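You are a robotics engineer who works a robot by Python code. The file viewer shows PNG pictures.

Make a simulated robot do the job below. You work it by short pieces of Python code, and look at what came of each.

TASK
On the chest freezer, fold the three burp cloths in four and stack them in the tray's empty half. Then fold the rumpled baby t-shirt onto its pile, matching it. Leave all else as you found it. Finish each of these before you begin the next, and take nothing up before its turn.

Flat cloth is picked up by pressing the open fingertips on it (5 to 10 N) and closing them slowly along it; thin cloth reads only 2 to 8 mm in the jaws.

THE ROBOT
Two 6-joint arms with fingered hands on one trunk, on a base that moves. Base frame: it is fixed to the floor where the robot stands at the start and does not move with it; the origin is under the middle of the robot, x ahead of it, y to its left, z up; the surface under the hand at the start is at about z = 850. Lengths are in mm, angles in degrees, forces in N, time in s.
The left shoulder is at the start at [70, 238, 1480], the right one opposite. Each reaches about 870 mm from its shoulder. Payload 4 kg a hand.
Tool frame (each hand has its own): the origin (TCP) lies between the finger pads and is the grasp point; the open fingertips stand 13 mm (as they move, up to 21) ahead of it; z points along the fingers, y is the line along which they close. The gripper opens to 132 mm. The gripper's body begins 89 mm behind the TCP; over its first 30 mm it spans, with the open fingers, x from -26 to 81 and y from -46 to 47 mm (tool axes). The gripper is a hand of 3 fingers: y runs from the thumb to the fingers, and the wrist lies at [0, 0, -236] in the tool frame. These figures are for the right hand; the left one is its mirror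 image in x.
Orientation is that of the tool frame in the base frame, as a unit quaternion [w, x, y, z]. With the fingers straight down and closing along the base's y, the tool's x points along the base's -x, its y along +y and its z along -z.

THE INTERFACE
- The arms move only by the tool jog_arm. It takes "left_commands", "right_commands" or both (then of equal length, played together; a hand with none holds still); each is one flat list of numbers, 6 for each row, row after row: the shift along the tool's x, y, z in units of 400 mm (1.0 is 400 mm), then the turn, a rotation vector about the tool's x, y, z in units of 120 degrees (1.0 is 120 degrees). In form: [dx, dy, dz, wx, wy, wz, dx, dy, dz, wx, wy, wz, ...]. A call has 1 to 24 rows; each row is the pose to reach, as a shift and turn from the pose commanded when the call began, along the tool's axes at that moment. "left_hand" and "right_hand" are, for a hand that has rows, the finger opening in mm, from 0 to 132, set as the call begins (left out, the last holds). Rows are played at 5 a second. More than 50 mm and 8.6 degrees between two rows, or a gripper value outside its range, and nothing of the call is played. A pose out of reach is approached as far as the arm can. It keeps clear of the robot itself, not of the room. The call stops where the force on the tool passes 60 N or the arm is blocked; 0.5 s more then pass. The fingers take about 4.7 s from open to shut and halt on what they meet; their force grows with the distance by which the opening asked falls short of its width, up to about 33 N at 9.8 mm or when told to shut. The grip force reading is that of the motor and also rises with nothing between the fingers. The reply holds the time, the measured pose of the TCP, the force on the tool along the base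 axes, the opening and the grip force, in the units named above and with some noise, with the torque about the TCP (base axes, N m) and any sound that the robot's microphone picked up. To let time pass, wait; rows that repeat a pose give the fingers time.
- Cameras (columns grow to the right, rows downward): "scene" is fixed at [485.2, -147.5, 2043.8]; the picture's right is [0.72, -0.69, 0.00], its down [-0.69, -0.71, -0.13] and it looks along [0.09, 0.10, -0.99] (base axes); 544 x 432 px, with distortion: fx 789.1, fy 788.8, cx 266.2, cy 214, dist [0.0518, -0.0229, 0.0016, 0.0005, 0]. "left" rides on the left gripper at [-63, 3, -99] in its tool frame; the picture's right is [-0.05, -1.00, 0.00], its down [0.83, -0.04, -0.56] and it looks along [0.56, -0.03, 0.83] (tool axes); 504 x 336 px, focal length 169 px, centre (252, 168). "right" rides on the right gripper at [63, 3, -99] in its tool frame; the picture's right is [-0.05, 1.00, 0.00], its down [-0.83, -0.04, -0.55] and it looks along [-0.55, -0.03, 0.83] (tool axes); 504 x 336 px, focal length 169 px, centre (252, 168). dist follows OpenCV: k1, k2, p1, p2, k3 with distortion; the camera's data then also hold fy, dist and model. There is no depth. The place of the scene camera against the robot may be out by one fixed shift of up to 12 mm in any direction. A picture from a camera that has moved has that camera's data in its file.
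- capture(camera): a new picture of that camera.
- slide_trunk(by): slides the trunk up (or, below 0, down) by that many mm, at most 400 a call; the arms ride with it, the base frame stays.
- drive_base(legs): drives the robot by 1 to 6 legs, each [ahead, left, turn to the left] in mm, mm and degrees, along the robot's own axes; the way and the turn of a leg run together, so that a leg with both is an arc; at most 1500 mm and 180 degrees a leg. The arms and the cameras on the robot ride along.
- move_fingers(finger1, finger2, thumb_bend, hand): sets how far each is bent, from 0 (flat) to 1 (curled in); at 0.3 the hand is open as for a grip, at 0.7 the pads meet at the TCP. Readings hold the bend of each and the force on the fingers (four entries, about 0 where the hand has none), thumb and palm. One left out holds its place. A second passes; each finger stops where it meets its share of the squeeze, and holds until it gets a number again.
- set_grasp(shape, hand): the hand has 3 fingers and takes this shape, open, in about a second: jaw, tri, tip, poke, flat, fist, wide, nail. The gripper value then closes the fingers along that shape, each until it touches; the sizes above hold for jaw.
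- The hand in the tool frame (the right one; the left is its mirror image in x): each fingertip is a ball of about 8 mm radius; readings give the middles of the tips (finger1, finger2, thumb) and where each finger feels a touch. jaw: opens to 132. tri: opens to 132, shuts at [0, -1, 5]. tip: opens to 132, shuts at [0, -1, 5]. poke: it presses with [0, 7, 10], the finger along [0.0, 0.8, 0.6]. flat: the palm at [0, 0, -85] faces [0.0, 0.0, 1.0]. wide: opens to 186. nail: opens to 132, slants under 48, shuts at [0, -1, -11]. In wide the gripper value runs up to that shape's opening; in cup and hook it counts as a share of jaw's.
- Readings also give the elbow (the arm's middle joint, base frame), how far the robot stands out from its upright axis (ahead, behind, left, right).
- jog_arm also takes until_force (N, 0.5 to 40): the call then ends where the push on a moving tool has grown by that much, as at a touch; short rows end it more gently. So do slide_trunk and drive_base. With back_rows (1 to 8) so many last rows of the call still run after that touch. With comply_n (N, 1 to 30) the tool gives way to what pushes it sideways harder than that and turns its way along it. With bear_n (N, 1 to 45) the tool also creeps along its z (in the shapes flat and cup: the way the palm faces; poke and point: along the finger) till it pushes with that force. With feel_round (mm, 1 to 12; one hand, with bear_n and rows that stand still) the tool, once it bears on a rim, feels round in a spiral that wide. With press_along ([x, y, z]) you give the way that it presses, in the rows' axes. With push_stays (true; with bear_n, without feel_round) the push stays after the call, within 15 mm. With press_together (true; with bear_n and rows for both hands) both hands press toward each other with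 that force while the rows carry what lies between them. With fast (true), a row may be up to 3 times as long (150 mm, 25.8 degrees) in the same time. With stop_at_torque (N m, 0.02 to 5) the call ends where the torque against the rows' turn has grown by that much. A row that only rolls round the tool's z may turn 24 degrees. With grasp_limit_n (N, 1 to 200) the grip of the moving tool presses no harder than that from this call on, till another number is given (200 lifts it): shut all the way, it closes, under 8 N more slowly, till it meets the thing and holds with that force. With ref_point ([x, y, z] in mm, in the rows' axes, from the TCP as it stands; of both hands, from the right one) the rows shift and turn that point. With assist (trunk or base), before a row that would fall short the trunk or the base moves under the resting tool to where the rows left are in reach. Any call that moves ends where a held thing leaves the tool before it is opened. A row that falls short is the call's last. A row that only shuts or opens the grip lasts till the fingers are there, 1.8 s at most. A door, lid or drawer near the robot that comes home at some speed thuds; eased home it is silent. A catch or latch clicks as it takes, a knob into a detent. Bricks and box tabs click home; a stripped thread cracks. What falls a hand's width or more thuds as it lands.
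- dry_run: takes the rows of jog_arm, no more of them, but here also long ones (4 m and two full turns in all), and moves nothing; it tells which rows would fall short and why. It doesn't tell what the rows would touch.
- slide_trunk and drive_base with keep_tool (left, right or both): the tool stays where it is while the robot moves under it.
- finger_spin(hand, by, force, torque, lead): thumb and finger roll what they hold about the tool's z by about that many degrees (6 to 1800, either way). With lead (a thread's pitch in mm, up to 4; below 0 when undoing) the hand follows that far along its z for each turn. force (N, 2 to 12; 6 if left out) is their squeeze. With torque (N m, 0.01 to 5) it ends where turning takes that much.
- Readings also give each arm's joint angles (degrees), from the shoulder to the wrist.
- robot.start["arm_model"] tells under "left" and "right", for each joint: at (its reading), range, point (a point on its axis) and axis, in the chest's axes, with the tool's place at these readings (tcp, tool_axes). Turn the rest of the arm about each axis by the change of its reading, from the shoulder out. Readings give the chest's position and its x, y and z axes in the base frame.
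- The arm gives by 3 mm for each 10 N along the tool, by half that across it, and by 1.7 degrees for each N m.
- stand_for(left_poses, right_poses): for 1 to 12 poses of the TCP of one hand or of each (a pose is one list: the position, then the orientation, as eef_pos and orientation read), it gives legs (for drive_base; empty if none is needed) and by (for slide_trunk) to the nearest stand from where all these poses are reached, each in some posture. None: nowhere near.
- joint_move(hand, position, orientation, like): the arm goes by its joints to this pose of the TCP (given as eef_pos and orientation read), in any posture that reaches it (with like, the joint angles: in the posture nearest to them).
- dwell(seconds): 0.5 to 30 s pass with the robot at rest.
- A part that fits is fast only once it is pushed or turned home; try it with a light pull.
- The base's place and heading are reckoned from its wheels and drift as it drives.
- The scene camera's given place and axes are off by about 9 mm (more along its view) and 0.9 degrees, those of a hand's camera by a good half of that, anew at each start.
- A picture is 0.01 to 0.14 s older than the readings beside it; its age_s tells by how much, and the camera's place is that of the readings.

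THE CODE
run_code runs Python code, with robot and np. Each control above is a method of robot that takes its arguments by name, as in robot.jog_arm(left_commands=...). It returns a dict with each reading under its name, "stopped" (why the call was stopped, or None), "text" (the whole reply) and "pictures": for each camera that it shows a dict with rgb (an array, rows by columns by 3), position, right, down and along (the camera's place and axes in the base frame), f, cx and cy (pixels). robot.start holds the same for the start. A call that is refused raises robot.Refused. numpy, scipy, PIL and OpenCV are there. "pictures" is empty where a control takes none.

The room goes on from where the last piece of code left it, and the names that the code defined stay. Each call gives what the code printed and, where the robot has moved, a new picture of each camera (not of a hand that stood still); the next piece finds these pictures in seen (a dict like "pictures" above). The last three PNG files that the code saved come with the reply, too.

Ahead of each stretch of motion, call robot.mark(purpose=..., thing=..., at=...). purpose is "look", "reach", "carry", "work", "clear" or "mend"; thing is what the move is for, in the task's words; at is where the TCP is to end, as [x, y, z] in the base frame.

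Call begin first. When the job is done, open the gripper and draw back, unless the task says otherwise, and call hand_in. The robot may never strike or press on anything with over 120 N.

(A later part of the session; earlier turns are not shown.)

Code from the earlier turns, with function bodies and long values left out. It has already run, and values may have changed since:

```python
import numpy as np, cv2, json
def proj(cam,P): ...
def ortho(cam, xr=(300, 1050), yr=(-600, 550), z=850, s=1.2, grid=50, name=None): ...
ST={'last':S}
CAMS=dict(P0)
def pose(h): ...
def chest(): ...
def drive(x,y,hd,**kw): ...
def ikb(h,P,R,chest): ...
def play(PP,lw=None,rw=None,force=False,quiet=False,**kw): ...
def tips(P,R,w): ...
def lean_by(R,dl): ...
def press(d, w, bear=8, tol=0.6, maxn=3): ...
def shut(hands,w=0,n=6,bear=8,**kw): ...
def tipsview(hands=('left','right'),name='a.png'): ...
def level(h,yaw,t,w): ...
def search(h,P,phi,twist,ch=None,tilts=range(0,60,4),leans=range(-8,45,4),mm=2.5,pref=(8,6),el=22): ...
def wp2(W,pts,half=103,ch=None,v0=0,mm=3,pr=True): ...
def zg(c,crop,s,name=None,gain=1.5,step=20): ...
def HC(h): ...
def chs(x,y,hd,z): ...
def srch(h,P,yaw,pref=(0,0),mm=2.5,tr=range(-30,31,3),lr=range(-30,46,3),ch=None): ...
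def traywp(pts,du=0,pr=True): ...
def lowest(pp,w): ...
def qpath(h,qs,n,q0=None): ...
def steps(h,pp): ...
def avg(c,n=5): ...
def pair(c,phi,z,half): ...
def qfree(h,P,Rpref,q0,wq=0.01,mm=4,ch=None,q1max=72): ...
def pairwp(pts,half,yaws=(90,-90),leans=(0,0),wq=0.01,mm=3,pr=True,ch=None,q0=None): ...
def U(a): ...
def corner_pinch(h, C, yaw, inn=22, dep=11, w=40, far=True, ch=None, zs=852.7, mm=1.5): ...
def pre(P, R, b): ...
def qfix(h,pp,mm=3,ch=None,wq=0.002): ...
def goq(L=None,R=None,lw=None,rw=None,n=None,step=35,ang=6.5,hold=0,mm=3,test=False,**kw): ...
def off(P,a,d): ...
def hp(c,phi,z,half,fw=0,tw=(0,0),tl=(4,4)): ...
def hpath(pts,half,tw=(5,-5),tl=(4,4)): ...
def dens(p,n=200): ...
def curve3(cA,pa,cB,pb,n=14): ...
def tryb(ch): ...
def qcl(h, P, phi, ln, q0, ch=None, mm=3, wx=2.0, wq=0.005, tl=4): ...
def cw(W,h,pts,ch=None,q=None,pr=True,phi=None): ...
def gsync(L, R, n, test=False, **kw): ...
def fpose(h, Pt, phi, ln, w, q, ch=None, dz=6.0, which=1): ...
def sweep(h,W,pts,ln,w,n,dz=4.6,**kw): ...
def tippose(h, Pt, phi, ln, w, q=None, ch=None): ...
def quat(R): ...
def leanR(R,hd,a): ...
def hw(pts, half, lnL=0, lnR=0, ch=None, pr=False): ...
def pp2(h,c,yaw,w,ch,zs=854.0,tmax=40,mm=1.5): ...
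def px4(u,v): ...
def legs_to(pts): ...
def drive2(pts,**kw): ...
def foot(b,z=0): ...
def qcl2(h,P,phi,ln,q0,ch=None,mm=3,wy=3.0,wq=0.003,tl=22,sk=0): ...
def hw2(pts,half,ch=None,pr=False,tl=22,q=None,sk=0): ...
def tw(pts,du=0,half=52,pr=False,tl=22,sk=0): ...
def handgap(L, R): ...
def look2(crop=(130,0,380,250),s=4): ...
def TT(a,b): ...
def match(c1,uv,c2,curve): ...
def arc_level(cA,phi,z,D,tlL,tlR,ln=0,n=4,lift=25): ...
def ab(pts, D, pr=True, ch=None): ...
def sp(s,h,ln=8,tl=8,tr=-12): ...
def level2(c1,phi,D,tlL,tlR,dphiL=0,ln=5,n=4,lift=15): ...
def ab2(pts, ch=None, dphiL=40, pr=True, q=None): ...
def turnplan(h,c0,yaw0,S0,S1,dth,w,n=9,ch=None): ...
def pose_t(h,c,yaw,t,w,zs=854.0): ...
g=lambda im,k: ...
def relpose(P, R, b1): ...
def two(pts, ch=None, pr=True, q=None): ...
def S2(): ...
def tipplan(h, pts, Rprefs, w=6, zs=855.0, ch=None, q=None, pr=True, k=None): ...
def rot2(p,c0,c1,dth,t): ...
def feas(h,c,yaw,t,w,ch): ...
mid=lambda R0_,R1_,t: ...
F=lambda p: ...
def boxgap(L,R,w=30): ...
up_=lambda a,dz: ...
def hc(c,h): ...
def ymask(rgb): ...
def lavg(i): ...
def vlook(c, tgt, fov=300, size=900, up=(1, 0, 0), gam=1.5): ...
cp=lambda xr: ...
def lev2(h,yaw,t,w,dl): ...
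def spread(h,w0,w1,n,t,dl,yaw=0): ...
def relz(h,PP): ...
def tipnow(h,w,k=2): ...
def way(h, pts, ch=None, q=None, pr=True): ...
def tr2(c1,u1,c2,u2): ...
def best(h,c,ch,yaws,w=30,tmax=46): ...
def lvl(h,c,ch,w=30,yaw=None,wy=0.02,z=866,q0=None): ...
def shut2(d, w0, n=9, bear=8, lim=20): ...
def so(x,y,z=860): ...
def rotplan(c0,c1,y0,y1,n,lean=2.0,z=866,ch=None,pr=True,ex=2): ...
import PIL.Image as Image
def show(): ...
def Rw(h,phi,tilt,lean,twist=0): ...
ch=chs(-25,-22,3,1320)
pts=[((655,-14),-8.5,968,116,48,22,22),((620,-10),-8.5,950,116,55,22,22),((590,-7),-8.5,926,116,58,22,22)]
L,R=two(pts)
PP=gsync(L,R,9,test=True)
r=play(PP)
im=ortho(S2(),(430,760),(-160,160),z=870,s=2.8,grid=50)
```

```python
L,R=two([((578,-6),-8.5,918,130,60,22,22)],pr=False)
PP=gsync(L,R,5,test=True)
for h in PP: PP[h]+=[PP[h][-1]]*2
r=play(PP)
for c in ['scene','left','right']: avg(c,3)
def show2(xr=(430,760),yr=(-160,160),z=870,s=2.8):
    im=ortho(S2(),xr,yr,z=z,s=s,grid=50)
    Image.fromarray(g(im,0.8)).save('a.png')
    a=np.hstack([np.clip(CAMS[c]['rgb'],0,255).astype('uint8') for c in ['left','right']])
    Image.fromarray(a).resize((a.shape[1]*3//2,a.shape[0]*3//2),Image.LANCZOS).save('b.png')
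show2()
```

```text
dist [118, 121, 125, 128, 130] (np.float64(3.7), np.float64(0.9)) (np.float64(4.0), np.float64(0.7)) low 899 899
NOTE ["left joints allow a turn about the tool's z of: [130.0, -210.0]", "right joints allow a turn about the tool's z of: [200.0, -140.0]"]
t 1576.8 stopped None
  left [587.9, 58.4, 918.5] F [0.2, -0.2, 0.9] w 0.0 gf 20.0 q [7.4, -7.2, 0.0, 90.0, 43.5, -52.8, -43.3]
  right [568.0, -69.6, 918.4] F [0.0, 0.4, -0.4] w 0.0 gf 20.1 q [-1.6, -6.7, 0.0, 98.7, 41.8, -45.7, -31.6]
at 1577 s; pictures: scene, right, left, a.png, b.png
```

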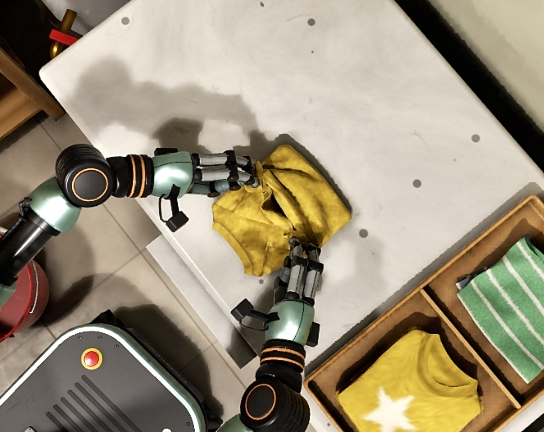

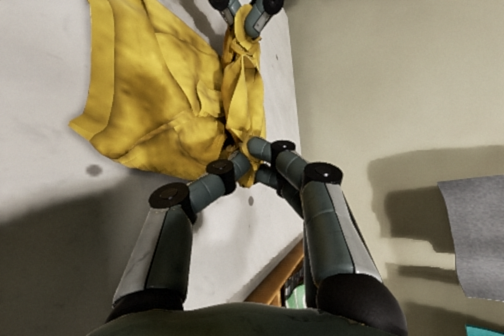

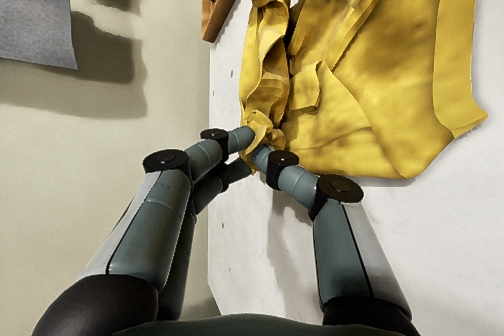

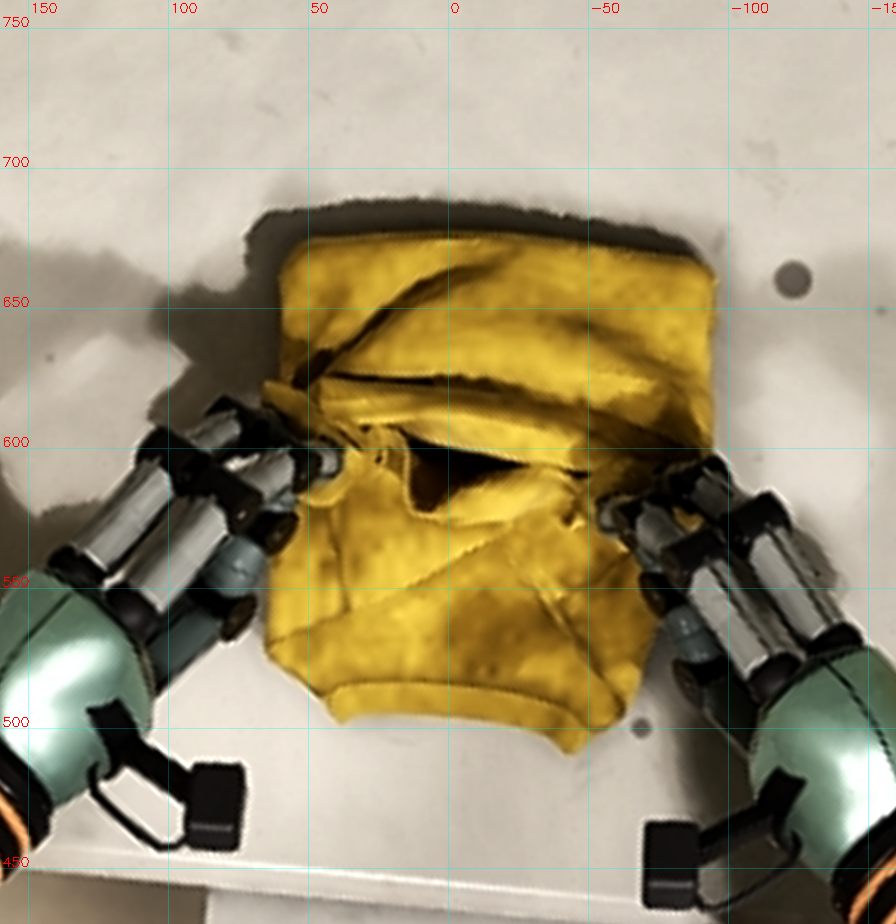

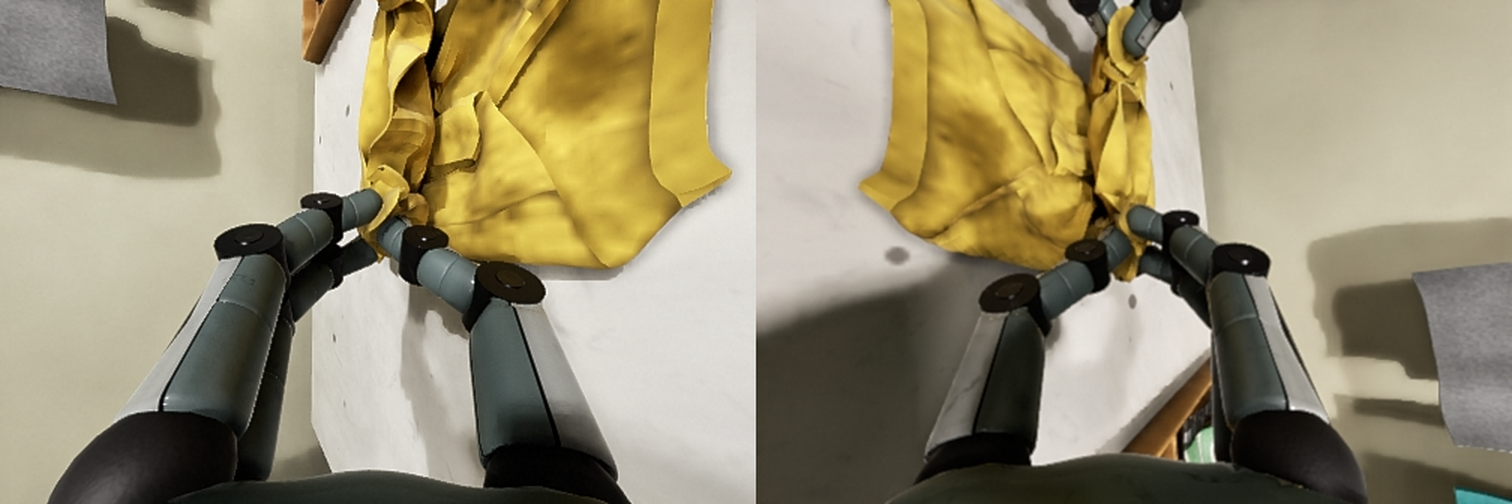

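```python
L,R=two([((563,-4),-9,906,134,62,22,22),((551,-2),-9.5,890,135,64,22,22)],pr=True)
PP=gsync(L,R,6,test=True)
for h in PP: PP[h]+=[PP[h][-1]]*1
r=play(PP)
for c in ['scene','left','right']: avg(c,3)
show2()
```

```text
[573.  62. 906.] [4, -7, 0, 91, 45, -49, -46] [ 0.8  -0.44 -0.41] | [553. -70. 906.] [-4, -7, 0, 98, 46, -43, -38] [ 0.64  0.67 -0.36]
[562.  65. 890.] [1, -7, 0, 91, 47, -45, -51] [ 0.82 -0.41 -0.39] | [540. -69. 890.] [-7, -7, 0, 96, 53, -39, -47] [ 0.65  0.69 -0.33]
dist [131, 133, 134, 135, 135, 135] (np.float64(7.9), np.float64(0.9)) (np.float64(8.1), np.float64(1.0)) low 871 871
NOTE ["left joints allow a turn about the tool's z of: [120.0, -220.0]", "right joints allow a turn about the tool's z of: [220.0, -120.0]"]
t 1578.7 stopped None
  left [562.0, 64.5, 889.7] F [0.3, -0.6, 0.8] w 0.0 gf 19.6 q [0.9, -7.5, 0.0, 91.1, 46.9, -46.0, -50.8]
  right [540.4, -69.1, 890.2] F [0.2, 0.8, 0.1] w 0.0 gf 19.4 q [-7.2, -6.7, 0.0, 97.0, 52.0, -39.0, -45.9]
at 1580 s; pictures: scene, right, left, a.png, b.png
```

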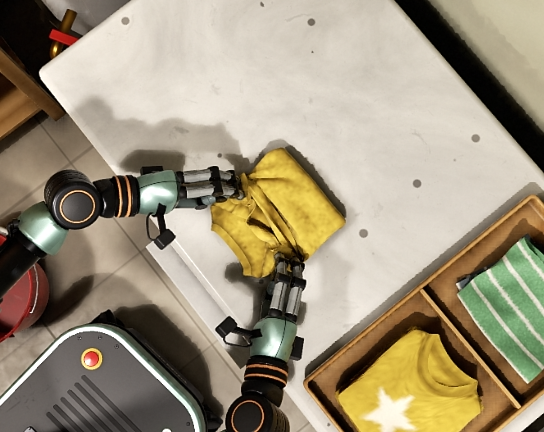

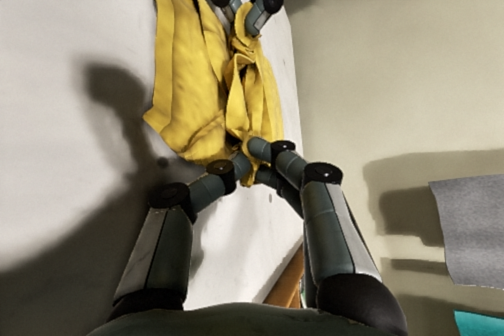

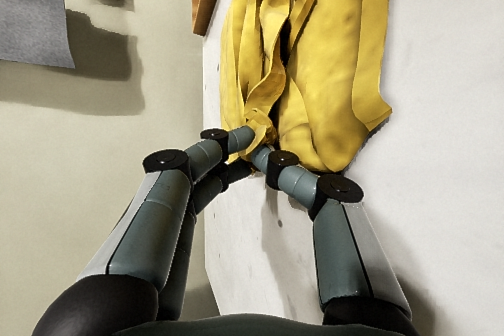

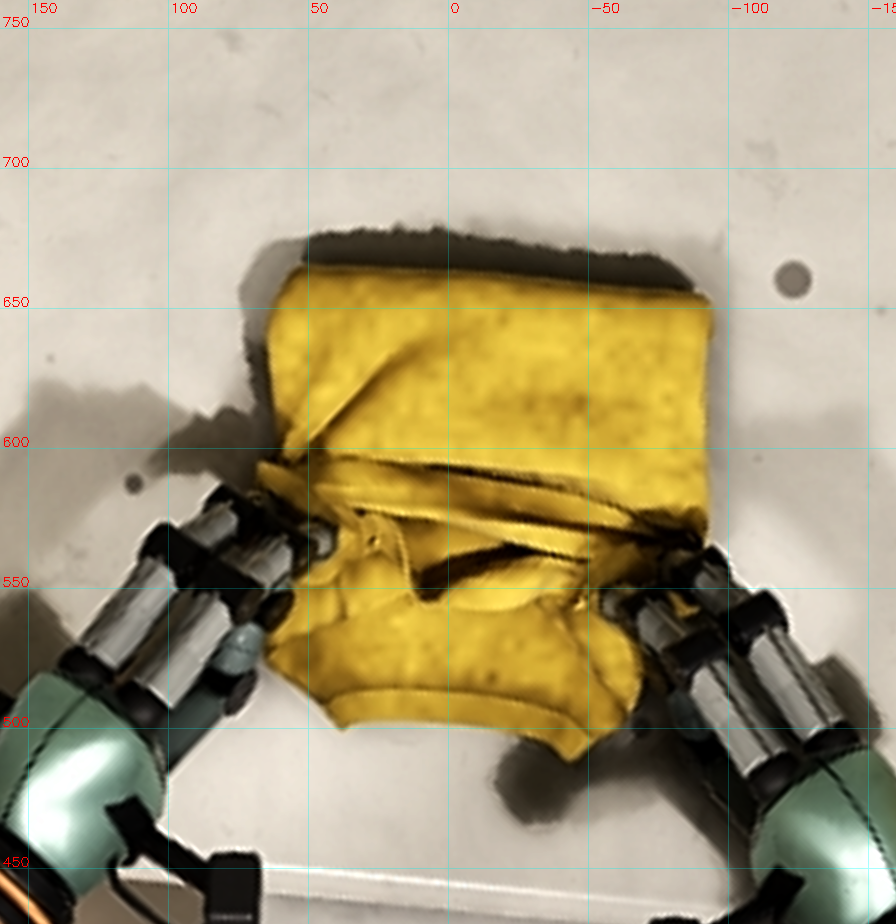

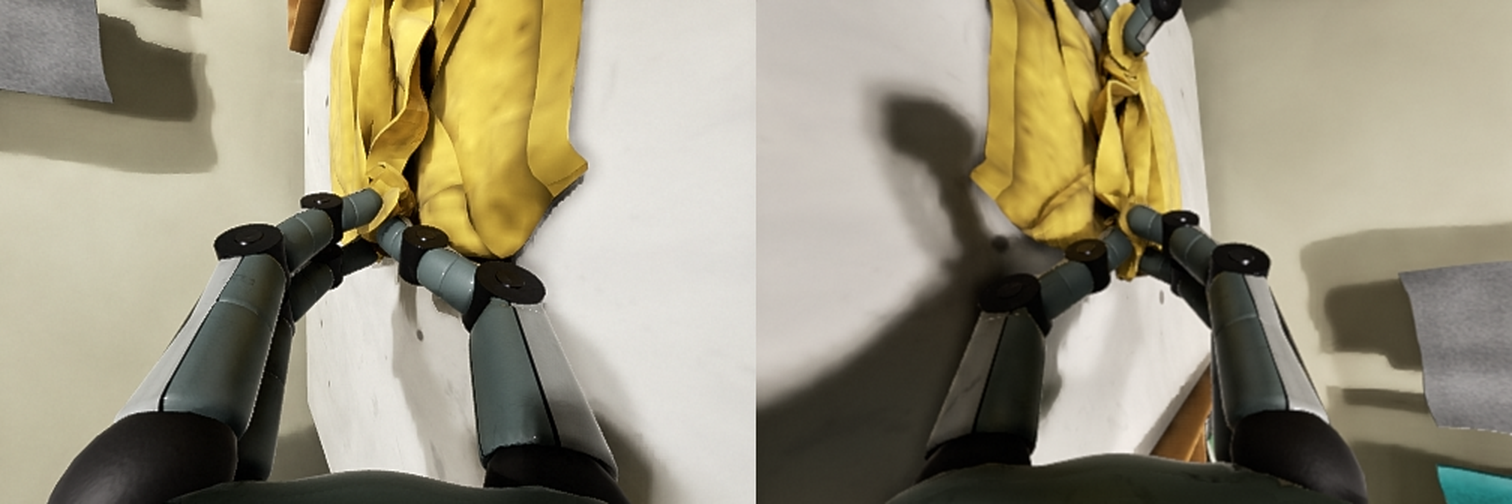

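```python
robot.mark(purpose='clear',thing="baby t-shirt",at=[515,100,935])
PP={}
for h in ('left','right'):
    P,R=pose(h)
    PP[h]=[(P+[0,0,1],R),(P+[0,0,2],R),(P+[0,0,3],R),(P+[0,0,4],R),(P+[-2,0,5],R),(P+[-5,0,6],R)]
r=play(PP,lw=26,rw=26,force=True)
for c in ['scene','left','right']: avg(c,3)
show2()
```

```text
NOTE ["left joints allow a turn about the tool's z of: [120.0, -220.0]", "right joints allow a turn about the tool's z of: [210.0, -120.0]"]
t 1581.9 stopped None
  left [557.1, 64.3, 895.8] F [0.4, -0.5, 0.6] w 27.4 gf 0.0 q [0.0, -7.7, 0.0, 93.2, 45.9, -47.0, -49.7]
  right [534.8, -69.2, 895.8] F [0.0, 0.8, -0.2] w 26.6 gf 0.0 q [-8.2, -7.0, 0.0, 99.0, 50.9, -39.7, -44.8]
at 1582 s; pictures: scene, right, left, a.png, b.png
```

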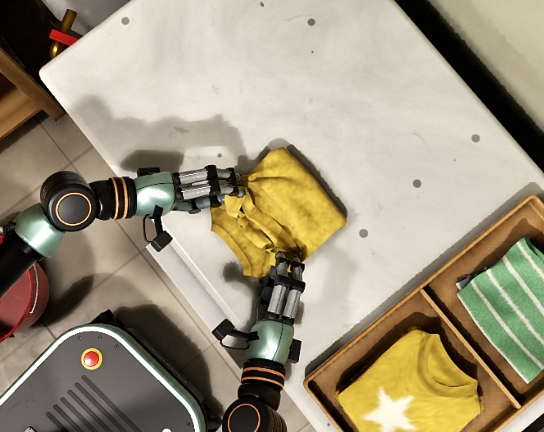

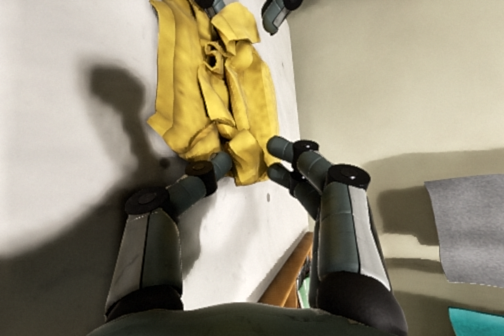

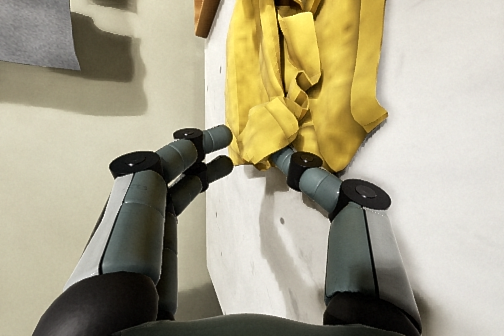

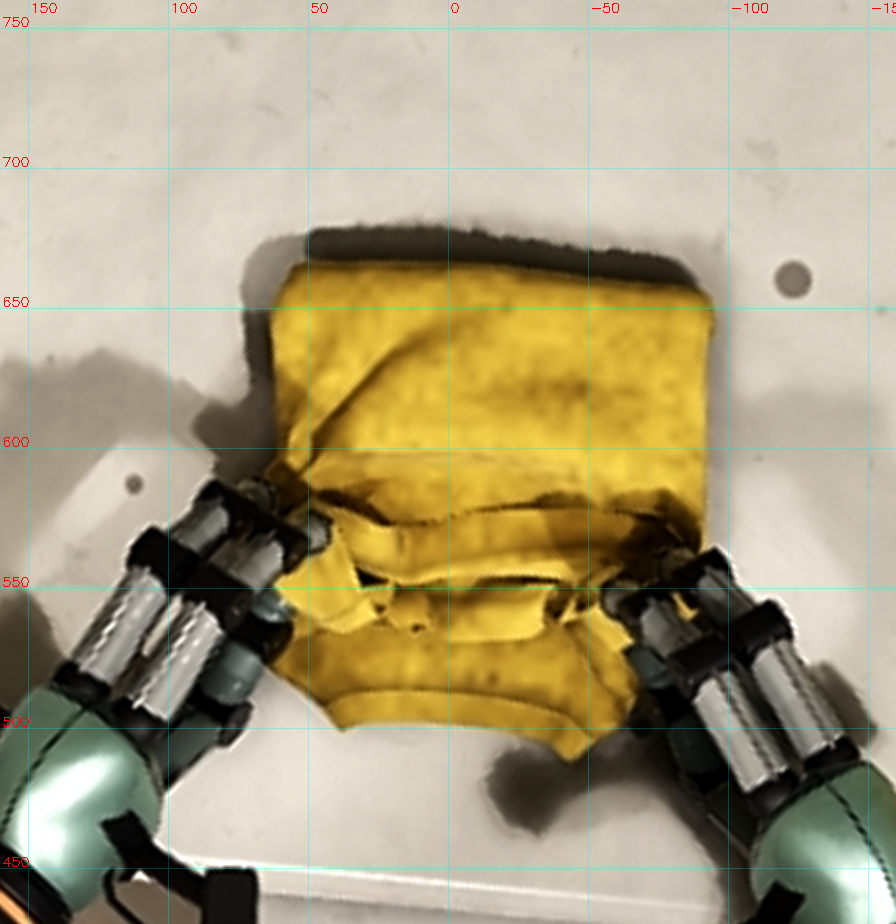

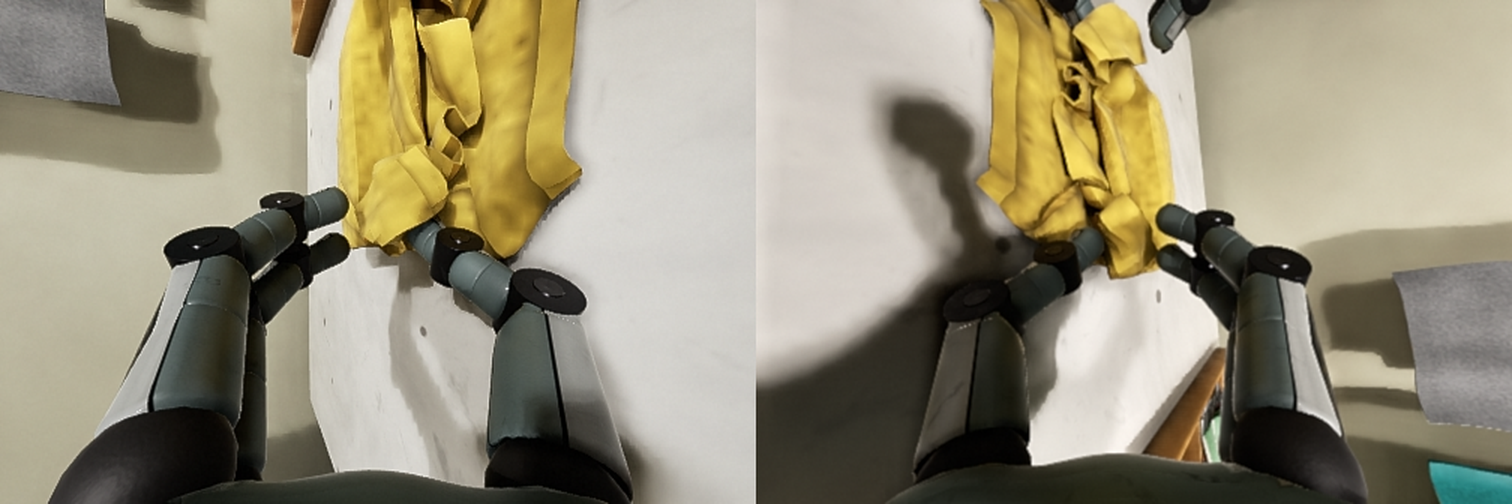

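```python
wl=way('left',[((538,84,898),-9,22,58),((530,105,935),-9,24,40)],pr=True)
wr=way('right',[((514,-88,898),-9,30,52),((510,-108,935),-9,30,35)],pr=True)
r=goq(wl,wr,step=18)
for c in ['scene','left','right']: avg(c,3)
show2()
```

```text
l [538.  84. 898.] [-2, -6, 0, 100, 38, -52, -38] 1 [ 0.72 -0.5  -0.48]
l [530. 105. 935.] [7, -3, 0, 105, 30, -79, -18] 1 [ 0.52 -0.5  -0.69]
r [514. -88. 898.] [-9, -6, 0, 106, 37, -51, -24] 10 [ 0.69  0.54 -0.48]
r [ 510. -108.  935.] [-1, -6, 0, 114, 22, -76, 0] 3 [ 0.56  0.47 -0.69]
NOTE ["left joints allow a turn about the tool's z of: [150.0, -190.0]", "right joints allow a turn about the tool's z of: [170.0, -170.0]"]
t 1584.4 stopped None
  left [530.1, 105.3, 934.7] F [0.5, -0.5, 0.7] w 27.4 gf 0.0 q [7.0, -3.6, 0.0, 105.6, 28.7, -79.3, -18.5]
  right [510.0, -107.2, 934.8] F [-0.2, 0.1, -0.8] w 26.4 gf 0.1 q [-2.0, -5.6, 0.0, 115.4, 22.6, -75.8, 0.5]
at 1584 s; pictures: scene, right, left, a.png, b.png
```

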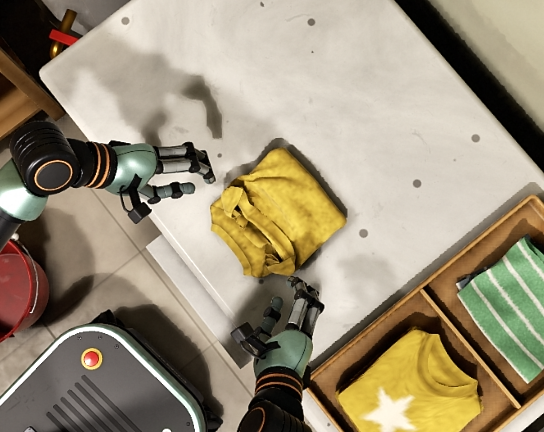

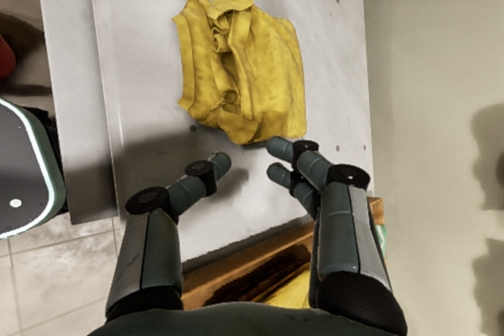

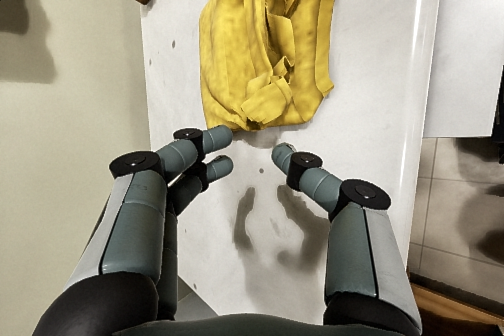

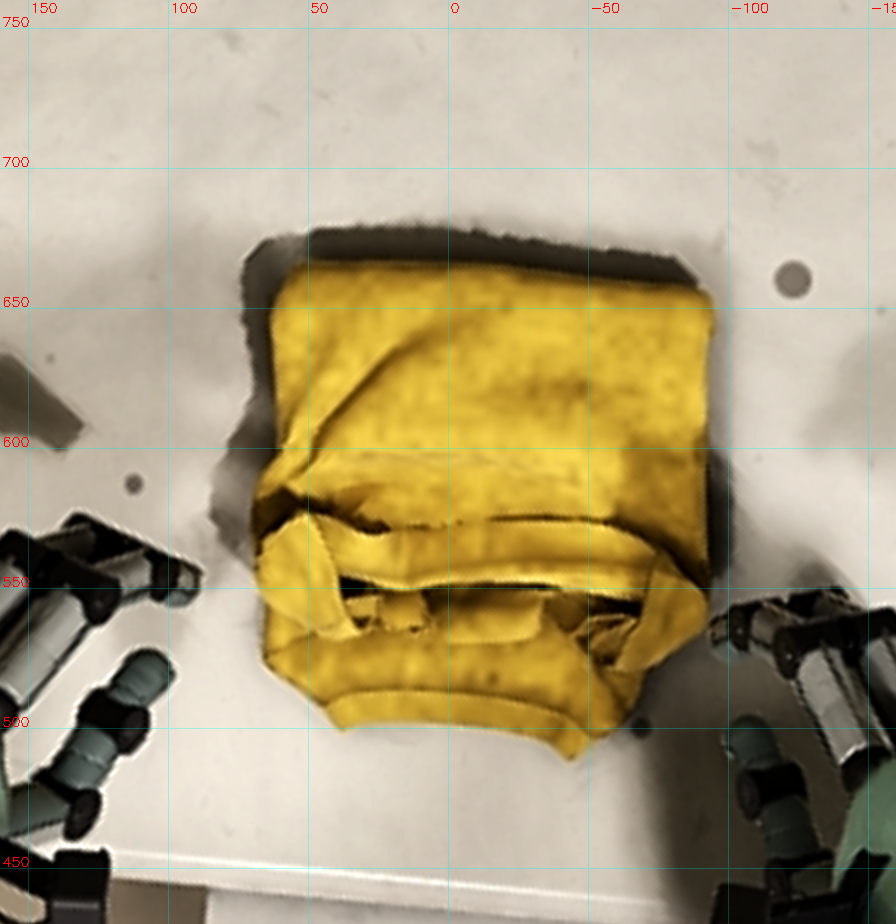

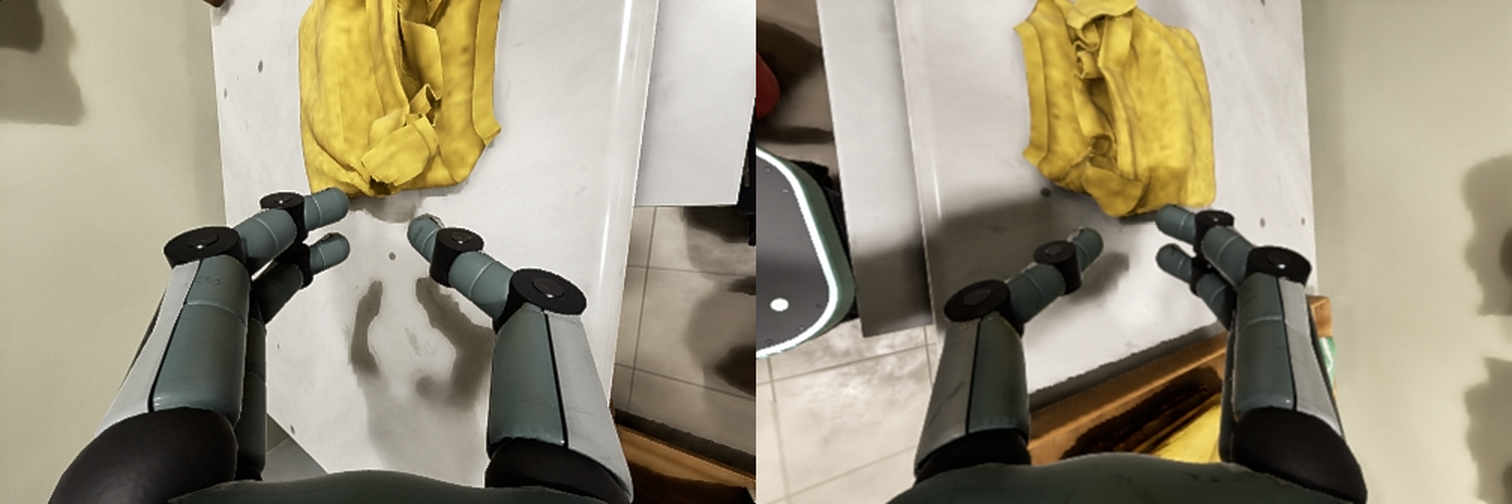

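```python
for c in ['scene','left','right']: avg(c,8)
a=zg(CAMS['left'],(180,0,360,150),5,gain=1.0); b=zg(CAMS['right'],(150,0,330,150),5,gain=1.0)
Image.fromarray(np.hstack([a,b])).save('b.png')
im1=ortho(S2(),(440,700),(-130,110),z=872,s=3.5,grid=50)
im2=ortho(S2(),(420,680),(-460,-220),z=905,s=3.5,grid=50)
Image.fromarray(np.hstack([im1,im2])).save('a.png')
```

```text
at 1584 s; pictures: b.png, a.png
```

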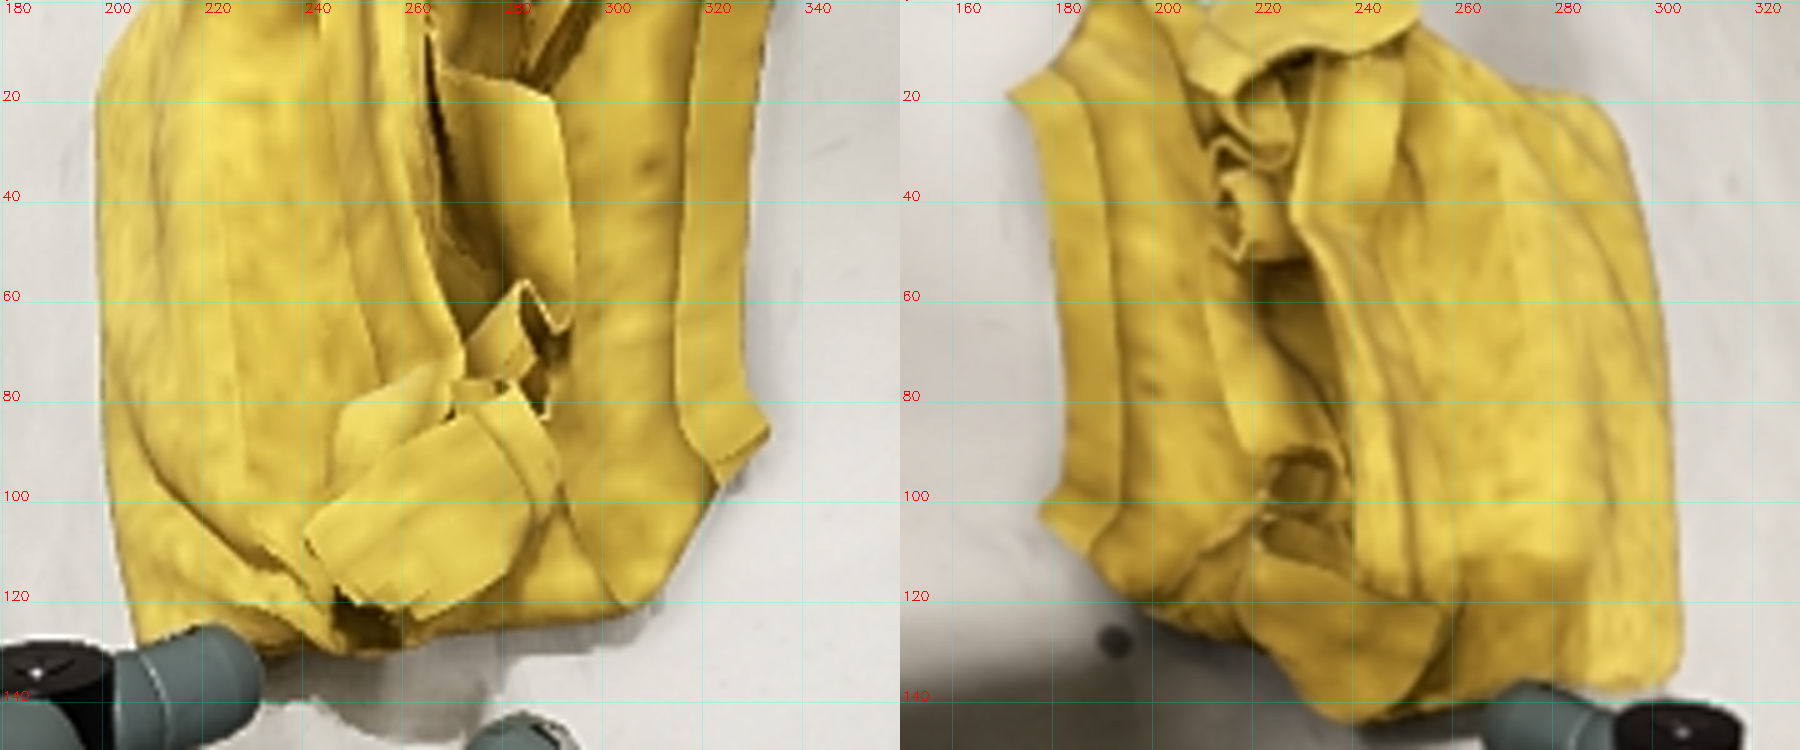

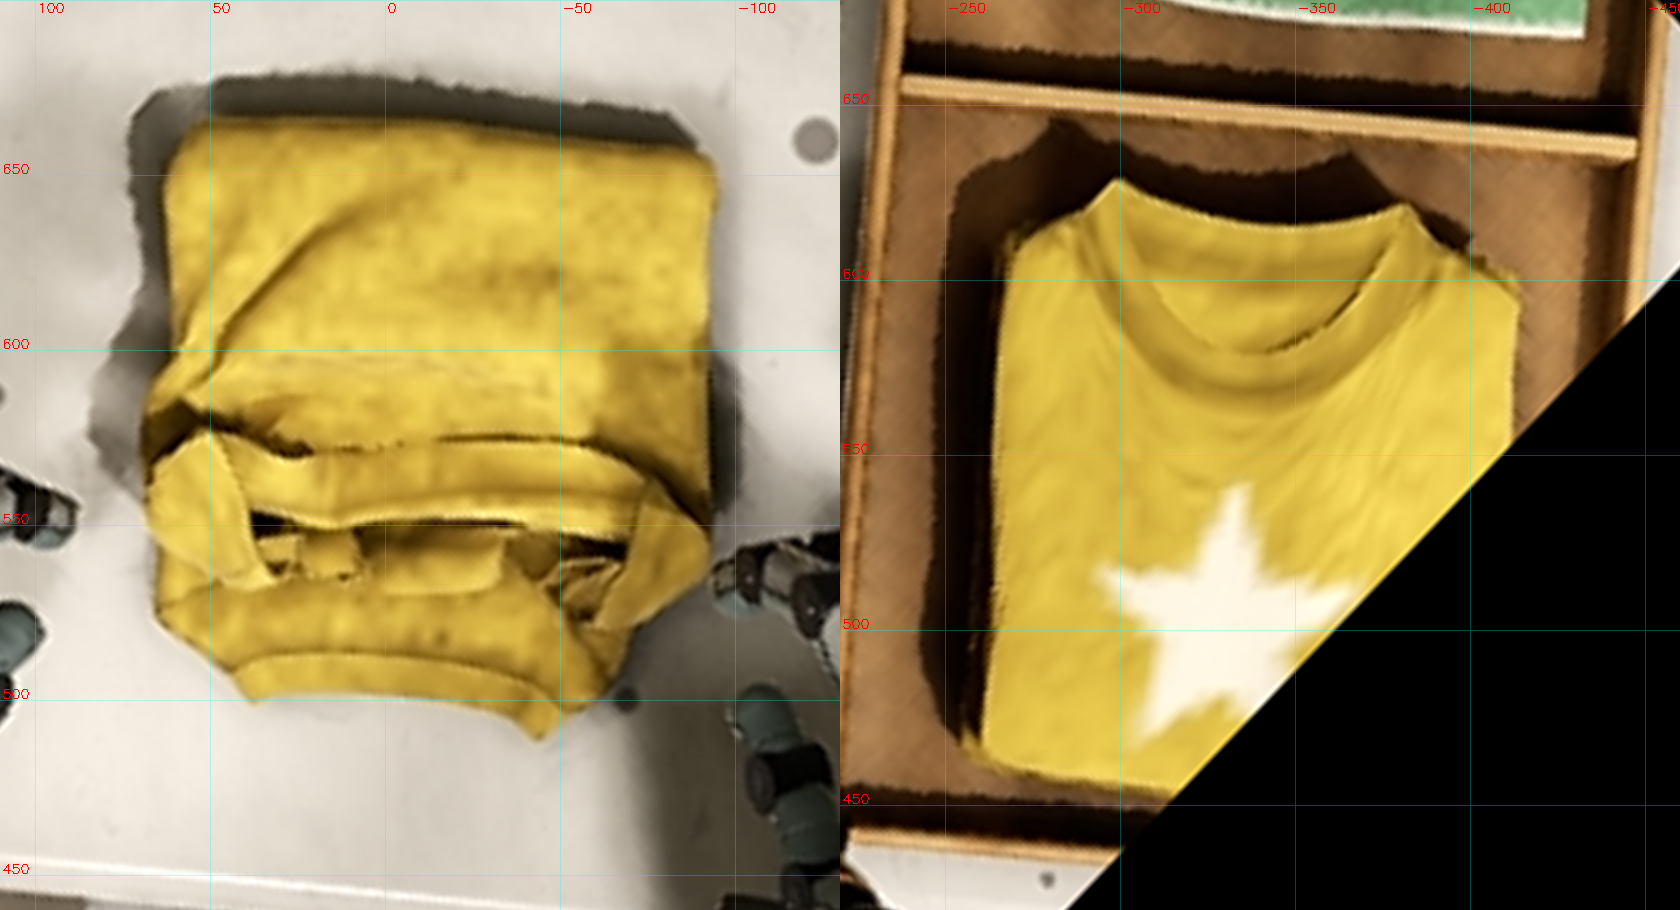

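```python
s2=S2()
def sc(x,y,z=872): return proj(s2,np.array([x,y,z]))
# right fold corner, left collar tip, right collar tip
for nm,(x,y),h,uv in [('R fold corner',(654,-94),'right',(305,137)),('L collar tip',(499.5,38),'right',(171,18.5)),('R collar tip',(488,-44),'right',(177.5,102.5)),('L collar tip',(499.5,38),'left',(333,86)),('L shoulder',(526,65),'left',(306,121)),('Lhem corner',(532,32),'left',(282,77)),('Lhem corner',(532,32),'right',(215,18))]:
    print(nm,h,tr2(s2,sc(x,y),HC(h),uv))
for st in [None,(20,-22,1),(40,-22,0)]:
    for cz in (1320,1280):
        ch=chs(*(st or (-26.9,-22.8,2.7)),cz)
        print(st,cz,[[feas(h,c,-5,t,24,ch) for t in (16,20,24)] for h,c in (('left',(650,42)),('right',(642,-70)))])
```

```text
R fold corner right (array([654., -92., 871.]), np.float64(3.7))
L collar tip right (array([499.,  40., 857.]), np.float64(1.1))
R collar tip right (array([487., -43., 866.]), np.float64(1.6))
L collar tip left (array([500.,  42., 840.]), np.float64(0.6))
L shoulder left (array([528.,  71., 840.]), np.float64(2.0))
Lhem corner left (array([533.,  32., 879.]), np.float64(3.2))
Lhem corner right (array([531.,  30., 884.]), np.float64(0.1))
None 1320 [[(-123.5, 20), (-122.8, 14), (-120.6, 13)], [(8.1, 36), (8.8, 40), (9.7, 43)]]
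None 1280 [[(-105.0, 5), (-101.5, 11), (9.9, 14)], [(7.7, 45), (8.5, 49), (9.5, 52)]]
(20, -22, 1) 1320 [[(3.6, 47), (4.9, 49), (6.3, 49)], [(1.5, 57), (2.6, 60), (3.8, 61)]]
(20, -22, 1) 1280 [[(3.2, 54), (4.6, 56), (6.0, 57)], [(1.2, 63), (2.3, 66), (3.6, 68)]]
(40, -22, 0) 1320 [[(2.2, 58), (3.7, 59), (5.3, 60)], [(-1.5, 63), (-0.3, 65), (1.0, 67)]]
(40, -22, 0) 1280 [[(1.9, 64), (3.5, 65), (5.1, 66)], [(-2.0, 69), (-0.7, 71), (0.7, 73)]]
at 1584 s; pictures: none, as the robot has not moved
```

```python
robot.mark(purpose='reach',thing="baby t-shirt: the two ends of its fold",at=[651,45,870])
r=drive(14,-22,1)
cL,cR=(652,45),(644,-68)
print([feas(h,c,-4,20,24,chest()) for h,c in (('left',cL),('right',cR))])
GL=pose_t('left',cL,-3,20,24,zs=856.); GR=pose_t('right',cR,-5,20,24,zs=856.)
print(GL[0],GR[0],handgap(GL,GR))
wl=way('left',[((615,68,935),-5,22,20)])+[up_(GL,36)]
wr=way('right',[((603,-92,935),-6,24,18)])+[up_(GR,36)]
r=goq(wl,wr,lw=24,rw=24,step=25)
for c in ['scene','left','right']: avg(c,4)
show2()
```

```text
t 1586.0 stopped None
  left [575.2, 90.9, 934.7] F [-0.2, -0.1, 0.2] w 27.4 gf 0.1 q [7.1, -3.7, 0.0, 105.6, 28.7, -79.4, -18.5]
  right [548.7, -120.9, 934.6] F [0.1, 0.5, -1.0] w 26.4 gf 0.1 q [-2.0, -5.6, 0.0, 115.5, 22.6, -75.8, 0.5]
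[18.8, -23.9, 1.3] [19.1, -21.1, 1319.6]
[(5.7, 44), (3.8, 56)]
[651.66531488  46.42174711 871.12107974] [643.53753304 -69.36717846 871.37982816] 23.601436322618305
l [615.  68. 935.] [27, -8, 0, 84, 20, -94, -4] 4 [ 0.25 -0.46 -0.85]
r [603. -92. 935.] [22, -7, 0, 90, 22, -94, 8] 7 [ 0.26  0.48 -0.84]
NOTE ["left joints allow a turn about the tool's z of: [170.0, -170.0]", "right joints allow a turn about the tool's z of: [150.0, -180.0]"]
t 1588.5 stopped None
  left [651.3, 46.3, 907.4] F [-0.3, -0.5, 0.6] w 23.4 gf 0.1 q [43.3, -11.4, 0.0, 55.0, 11.6, -92.7, 3.1]
  right [643.2, -70.2, 908.4] F [-0.2, -0.1, -0.7] w 24.3 gf 0.1 q [37.4, -11.3, 0.0, 65.5, 9.6, -94.6, 13.5]
at 1589 s; pictures: scene, right, left, a.png, b.png
```

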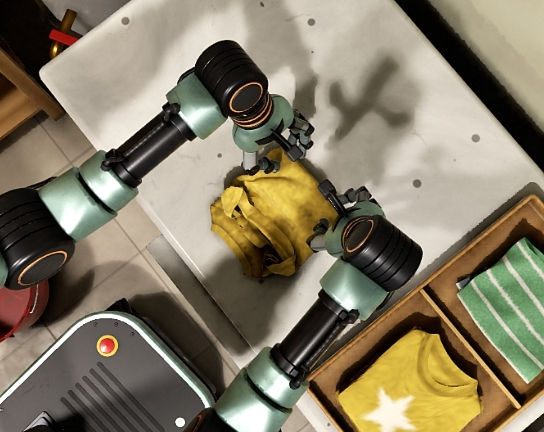

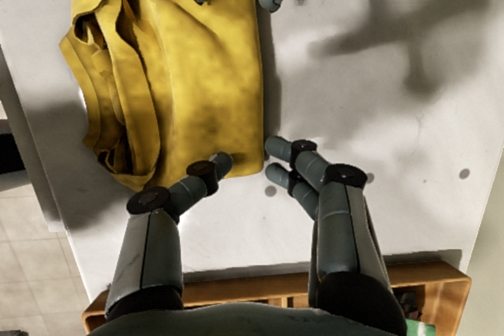

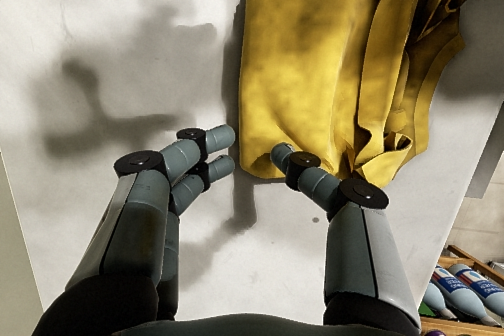

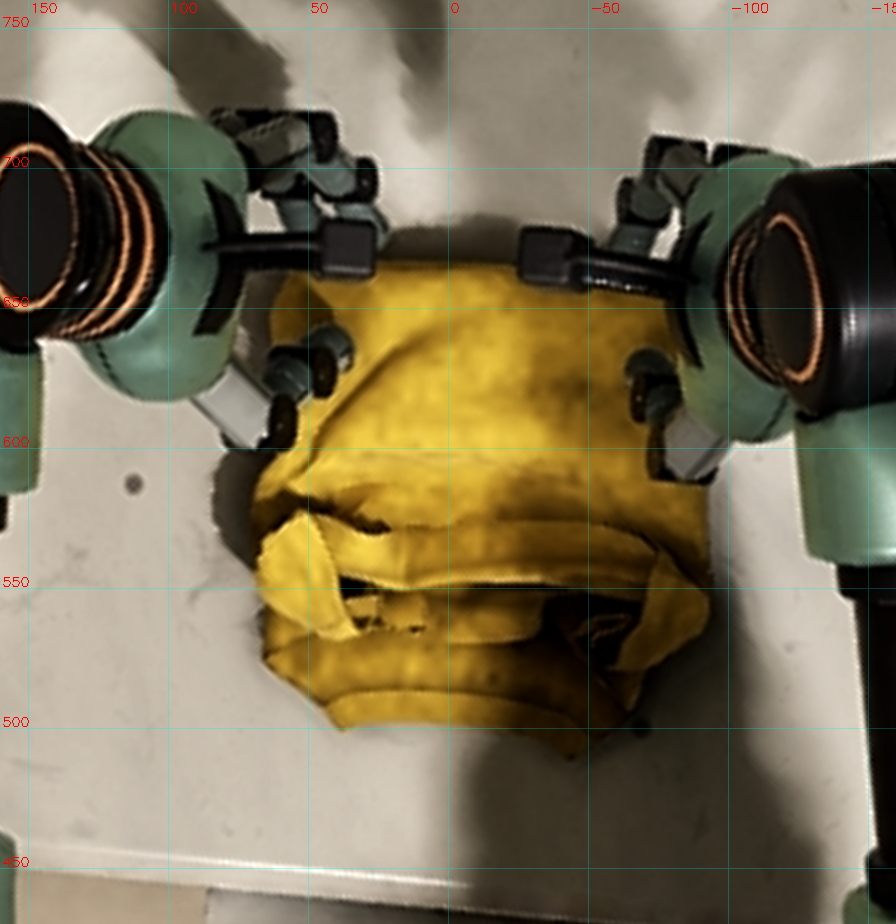

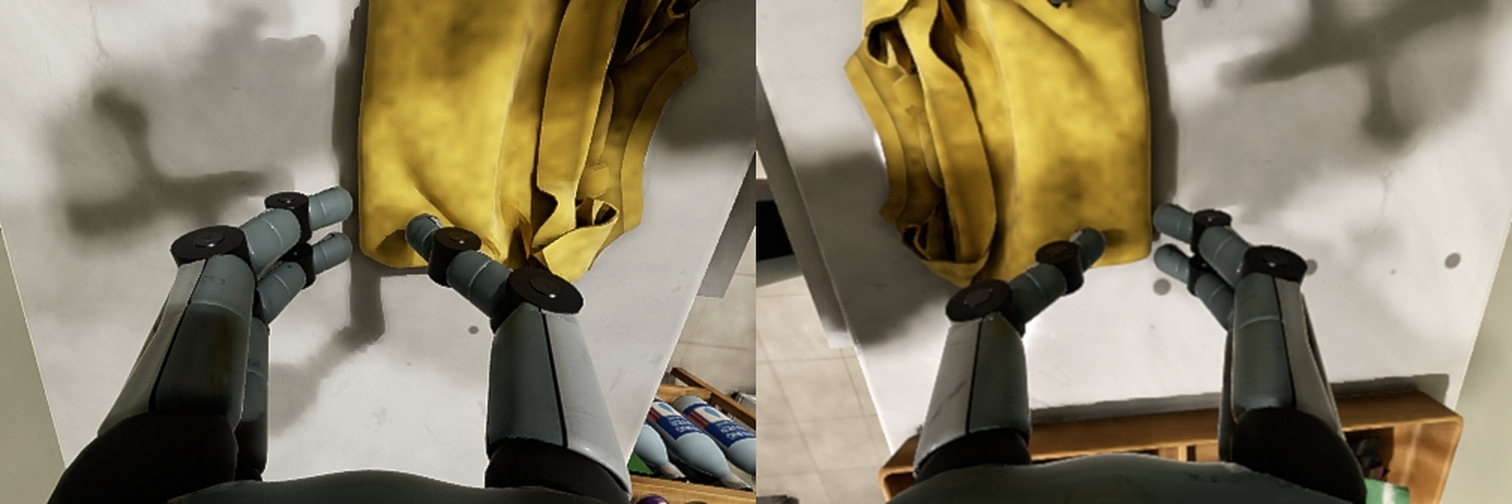

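```python
ims=[]
for h,G,yr in (('left',GL,(-10,100)),('right',GR,(-125,-15))):
    xr=(590,700); s=6
    im=ortho(HC(h),xr,yr,z=870,s=s,grid=20).copy()
    for t in tips(G[0],G[1],24): cv2.circle(im,(int((yr[1]-t[1])*s),int((xr[1]-t[0])*s)),8*s,(0,0,255),2)
    ims.append(im); print(tips(G[0],G[1],24).round(1))
Image.fromarray(np.hstack(ims)).save('a.png')
```

```text
[[673.3  54.6 864. ]
 [671.5  32.5 872. ]
 [631.5  46.1 865.5]]
[[665.1 -58.3 872. ]
 [663.8 -80.5 864. ]
 [623.6 -66.2 866. ]]
at 1589 s; pictures: a.png
```

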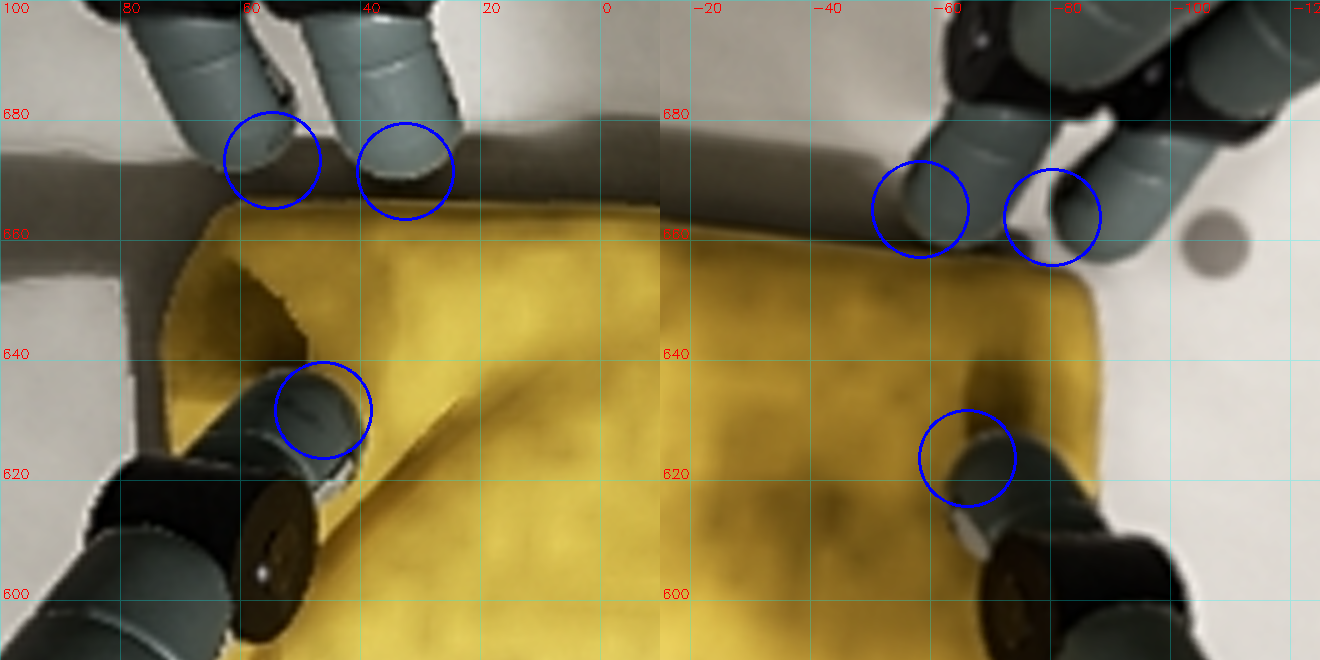

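```python
G={}
for h,G0 in (('left',GL),('right',GR)):
    P=G0[0]+[0,3,-2]; R=lean_by(G0[1],-4); G[h]=(P,R); print(h,[round(ikb(h,P+[0,0,dz],R,chest())[0],1) for dz in (-3,12,25)],tips(P,R,24)[:,2].round(1))
r=goq([up_(G['left'],12)],[up_(G['right'],12)],n=4,quiet=True)
ys=press(G,24,bear=7)
for c in ['scene','left','right']: avg(c,4)
show2()
```

```text
left [8.1, 7.7, 7.4] [860.5 868.6 864.9]
right [5.5, 5.2, 5.0] [868.6 860.5 865.4]
   left cop -28.4 Fz -6.4 z 870.8 lean 0.9 w 23.8 ff [0.0, 0.0, 0.0, 0.0, 0.0, 0.0]
   right cop -22.0 Fz -8.1 z 871.7 lean -0.1 w 24.7 ff [0.0, 0.0, 0.1, 0.1, 0.0, 0.0]
   left cop -32.7 Fz -5.1 z 870.3 lean -1.3 w 23.9 ff [0.1, 0.0, 0.0, 0.1, 0.1, 0.0]
   right cop -19.2 Fz -6.3 z 871.8 lean -1.6 w 23.2 ff [0.1, 0.0, 0.0, 0.0, 0.0, 0.0]
   left cop -17.3 Fz -5.3 z 870.2 lean -2.6 w 22.6 ff [0.1, 0.6, 0.0, 0.0, 0.1, 0.1]
   right cop -12.1 Fz -6.6 z 871.4 lean -3.2 w 22.0 ff [0.0, 0.1, 0.0, 0.0, 0.0, 0.0]
   left cop -2.4 Fz -6.4 z 870.1 lean -3.6 w 22.6 ff [0.0, 2.7, 0.0, 0.1, 0.1, 0.1]
   right cop -17.2 Fz -5.9 z 871.0 lean -3.3 w 23.9 ff [0.0, 0.2, 0.0, 0.1, 0.1, 0.0]
at 1595 s; pictures: scene, right, left, a.png, b.png
```

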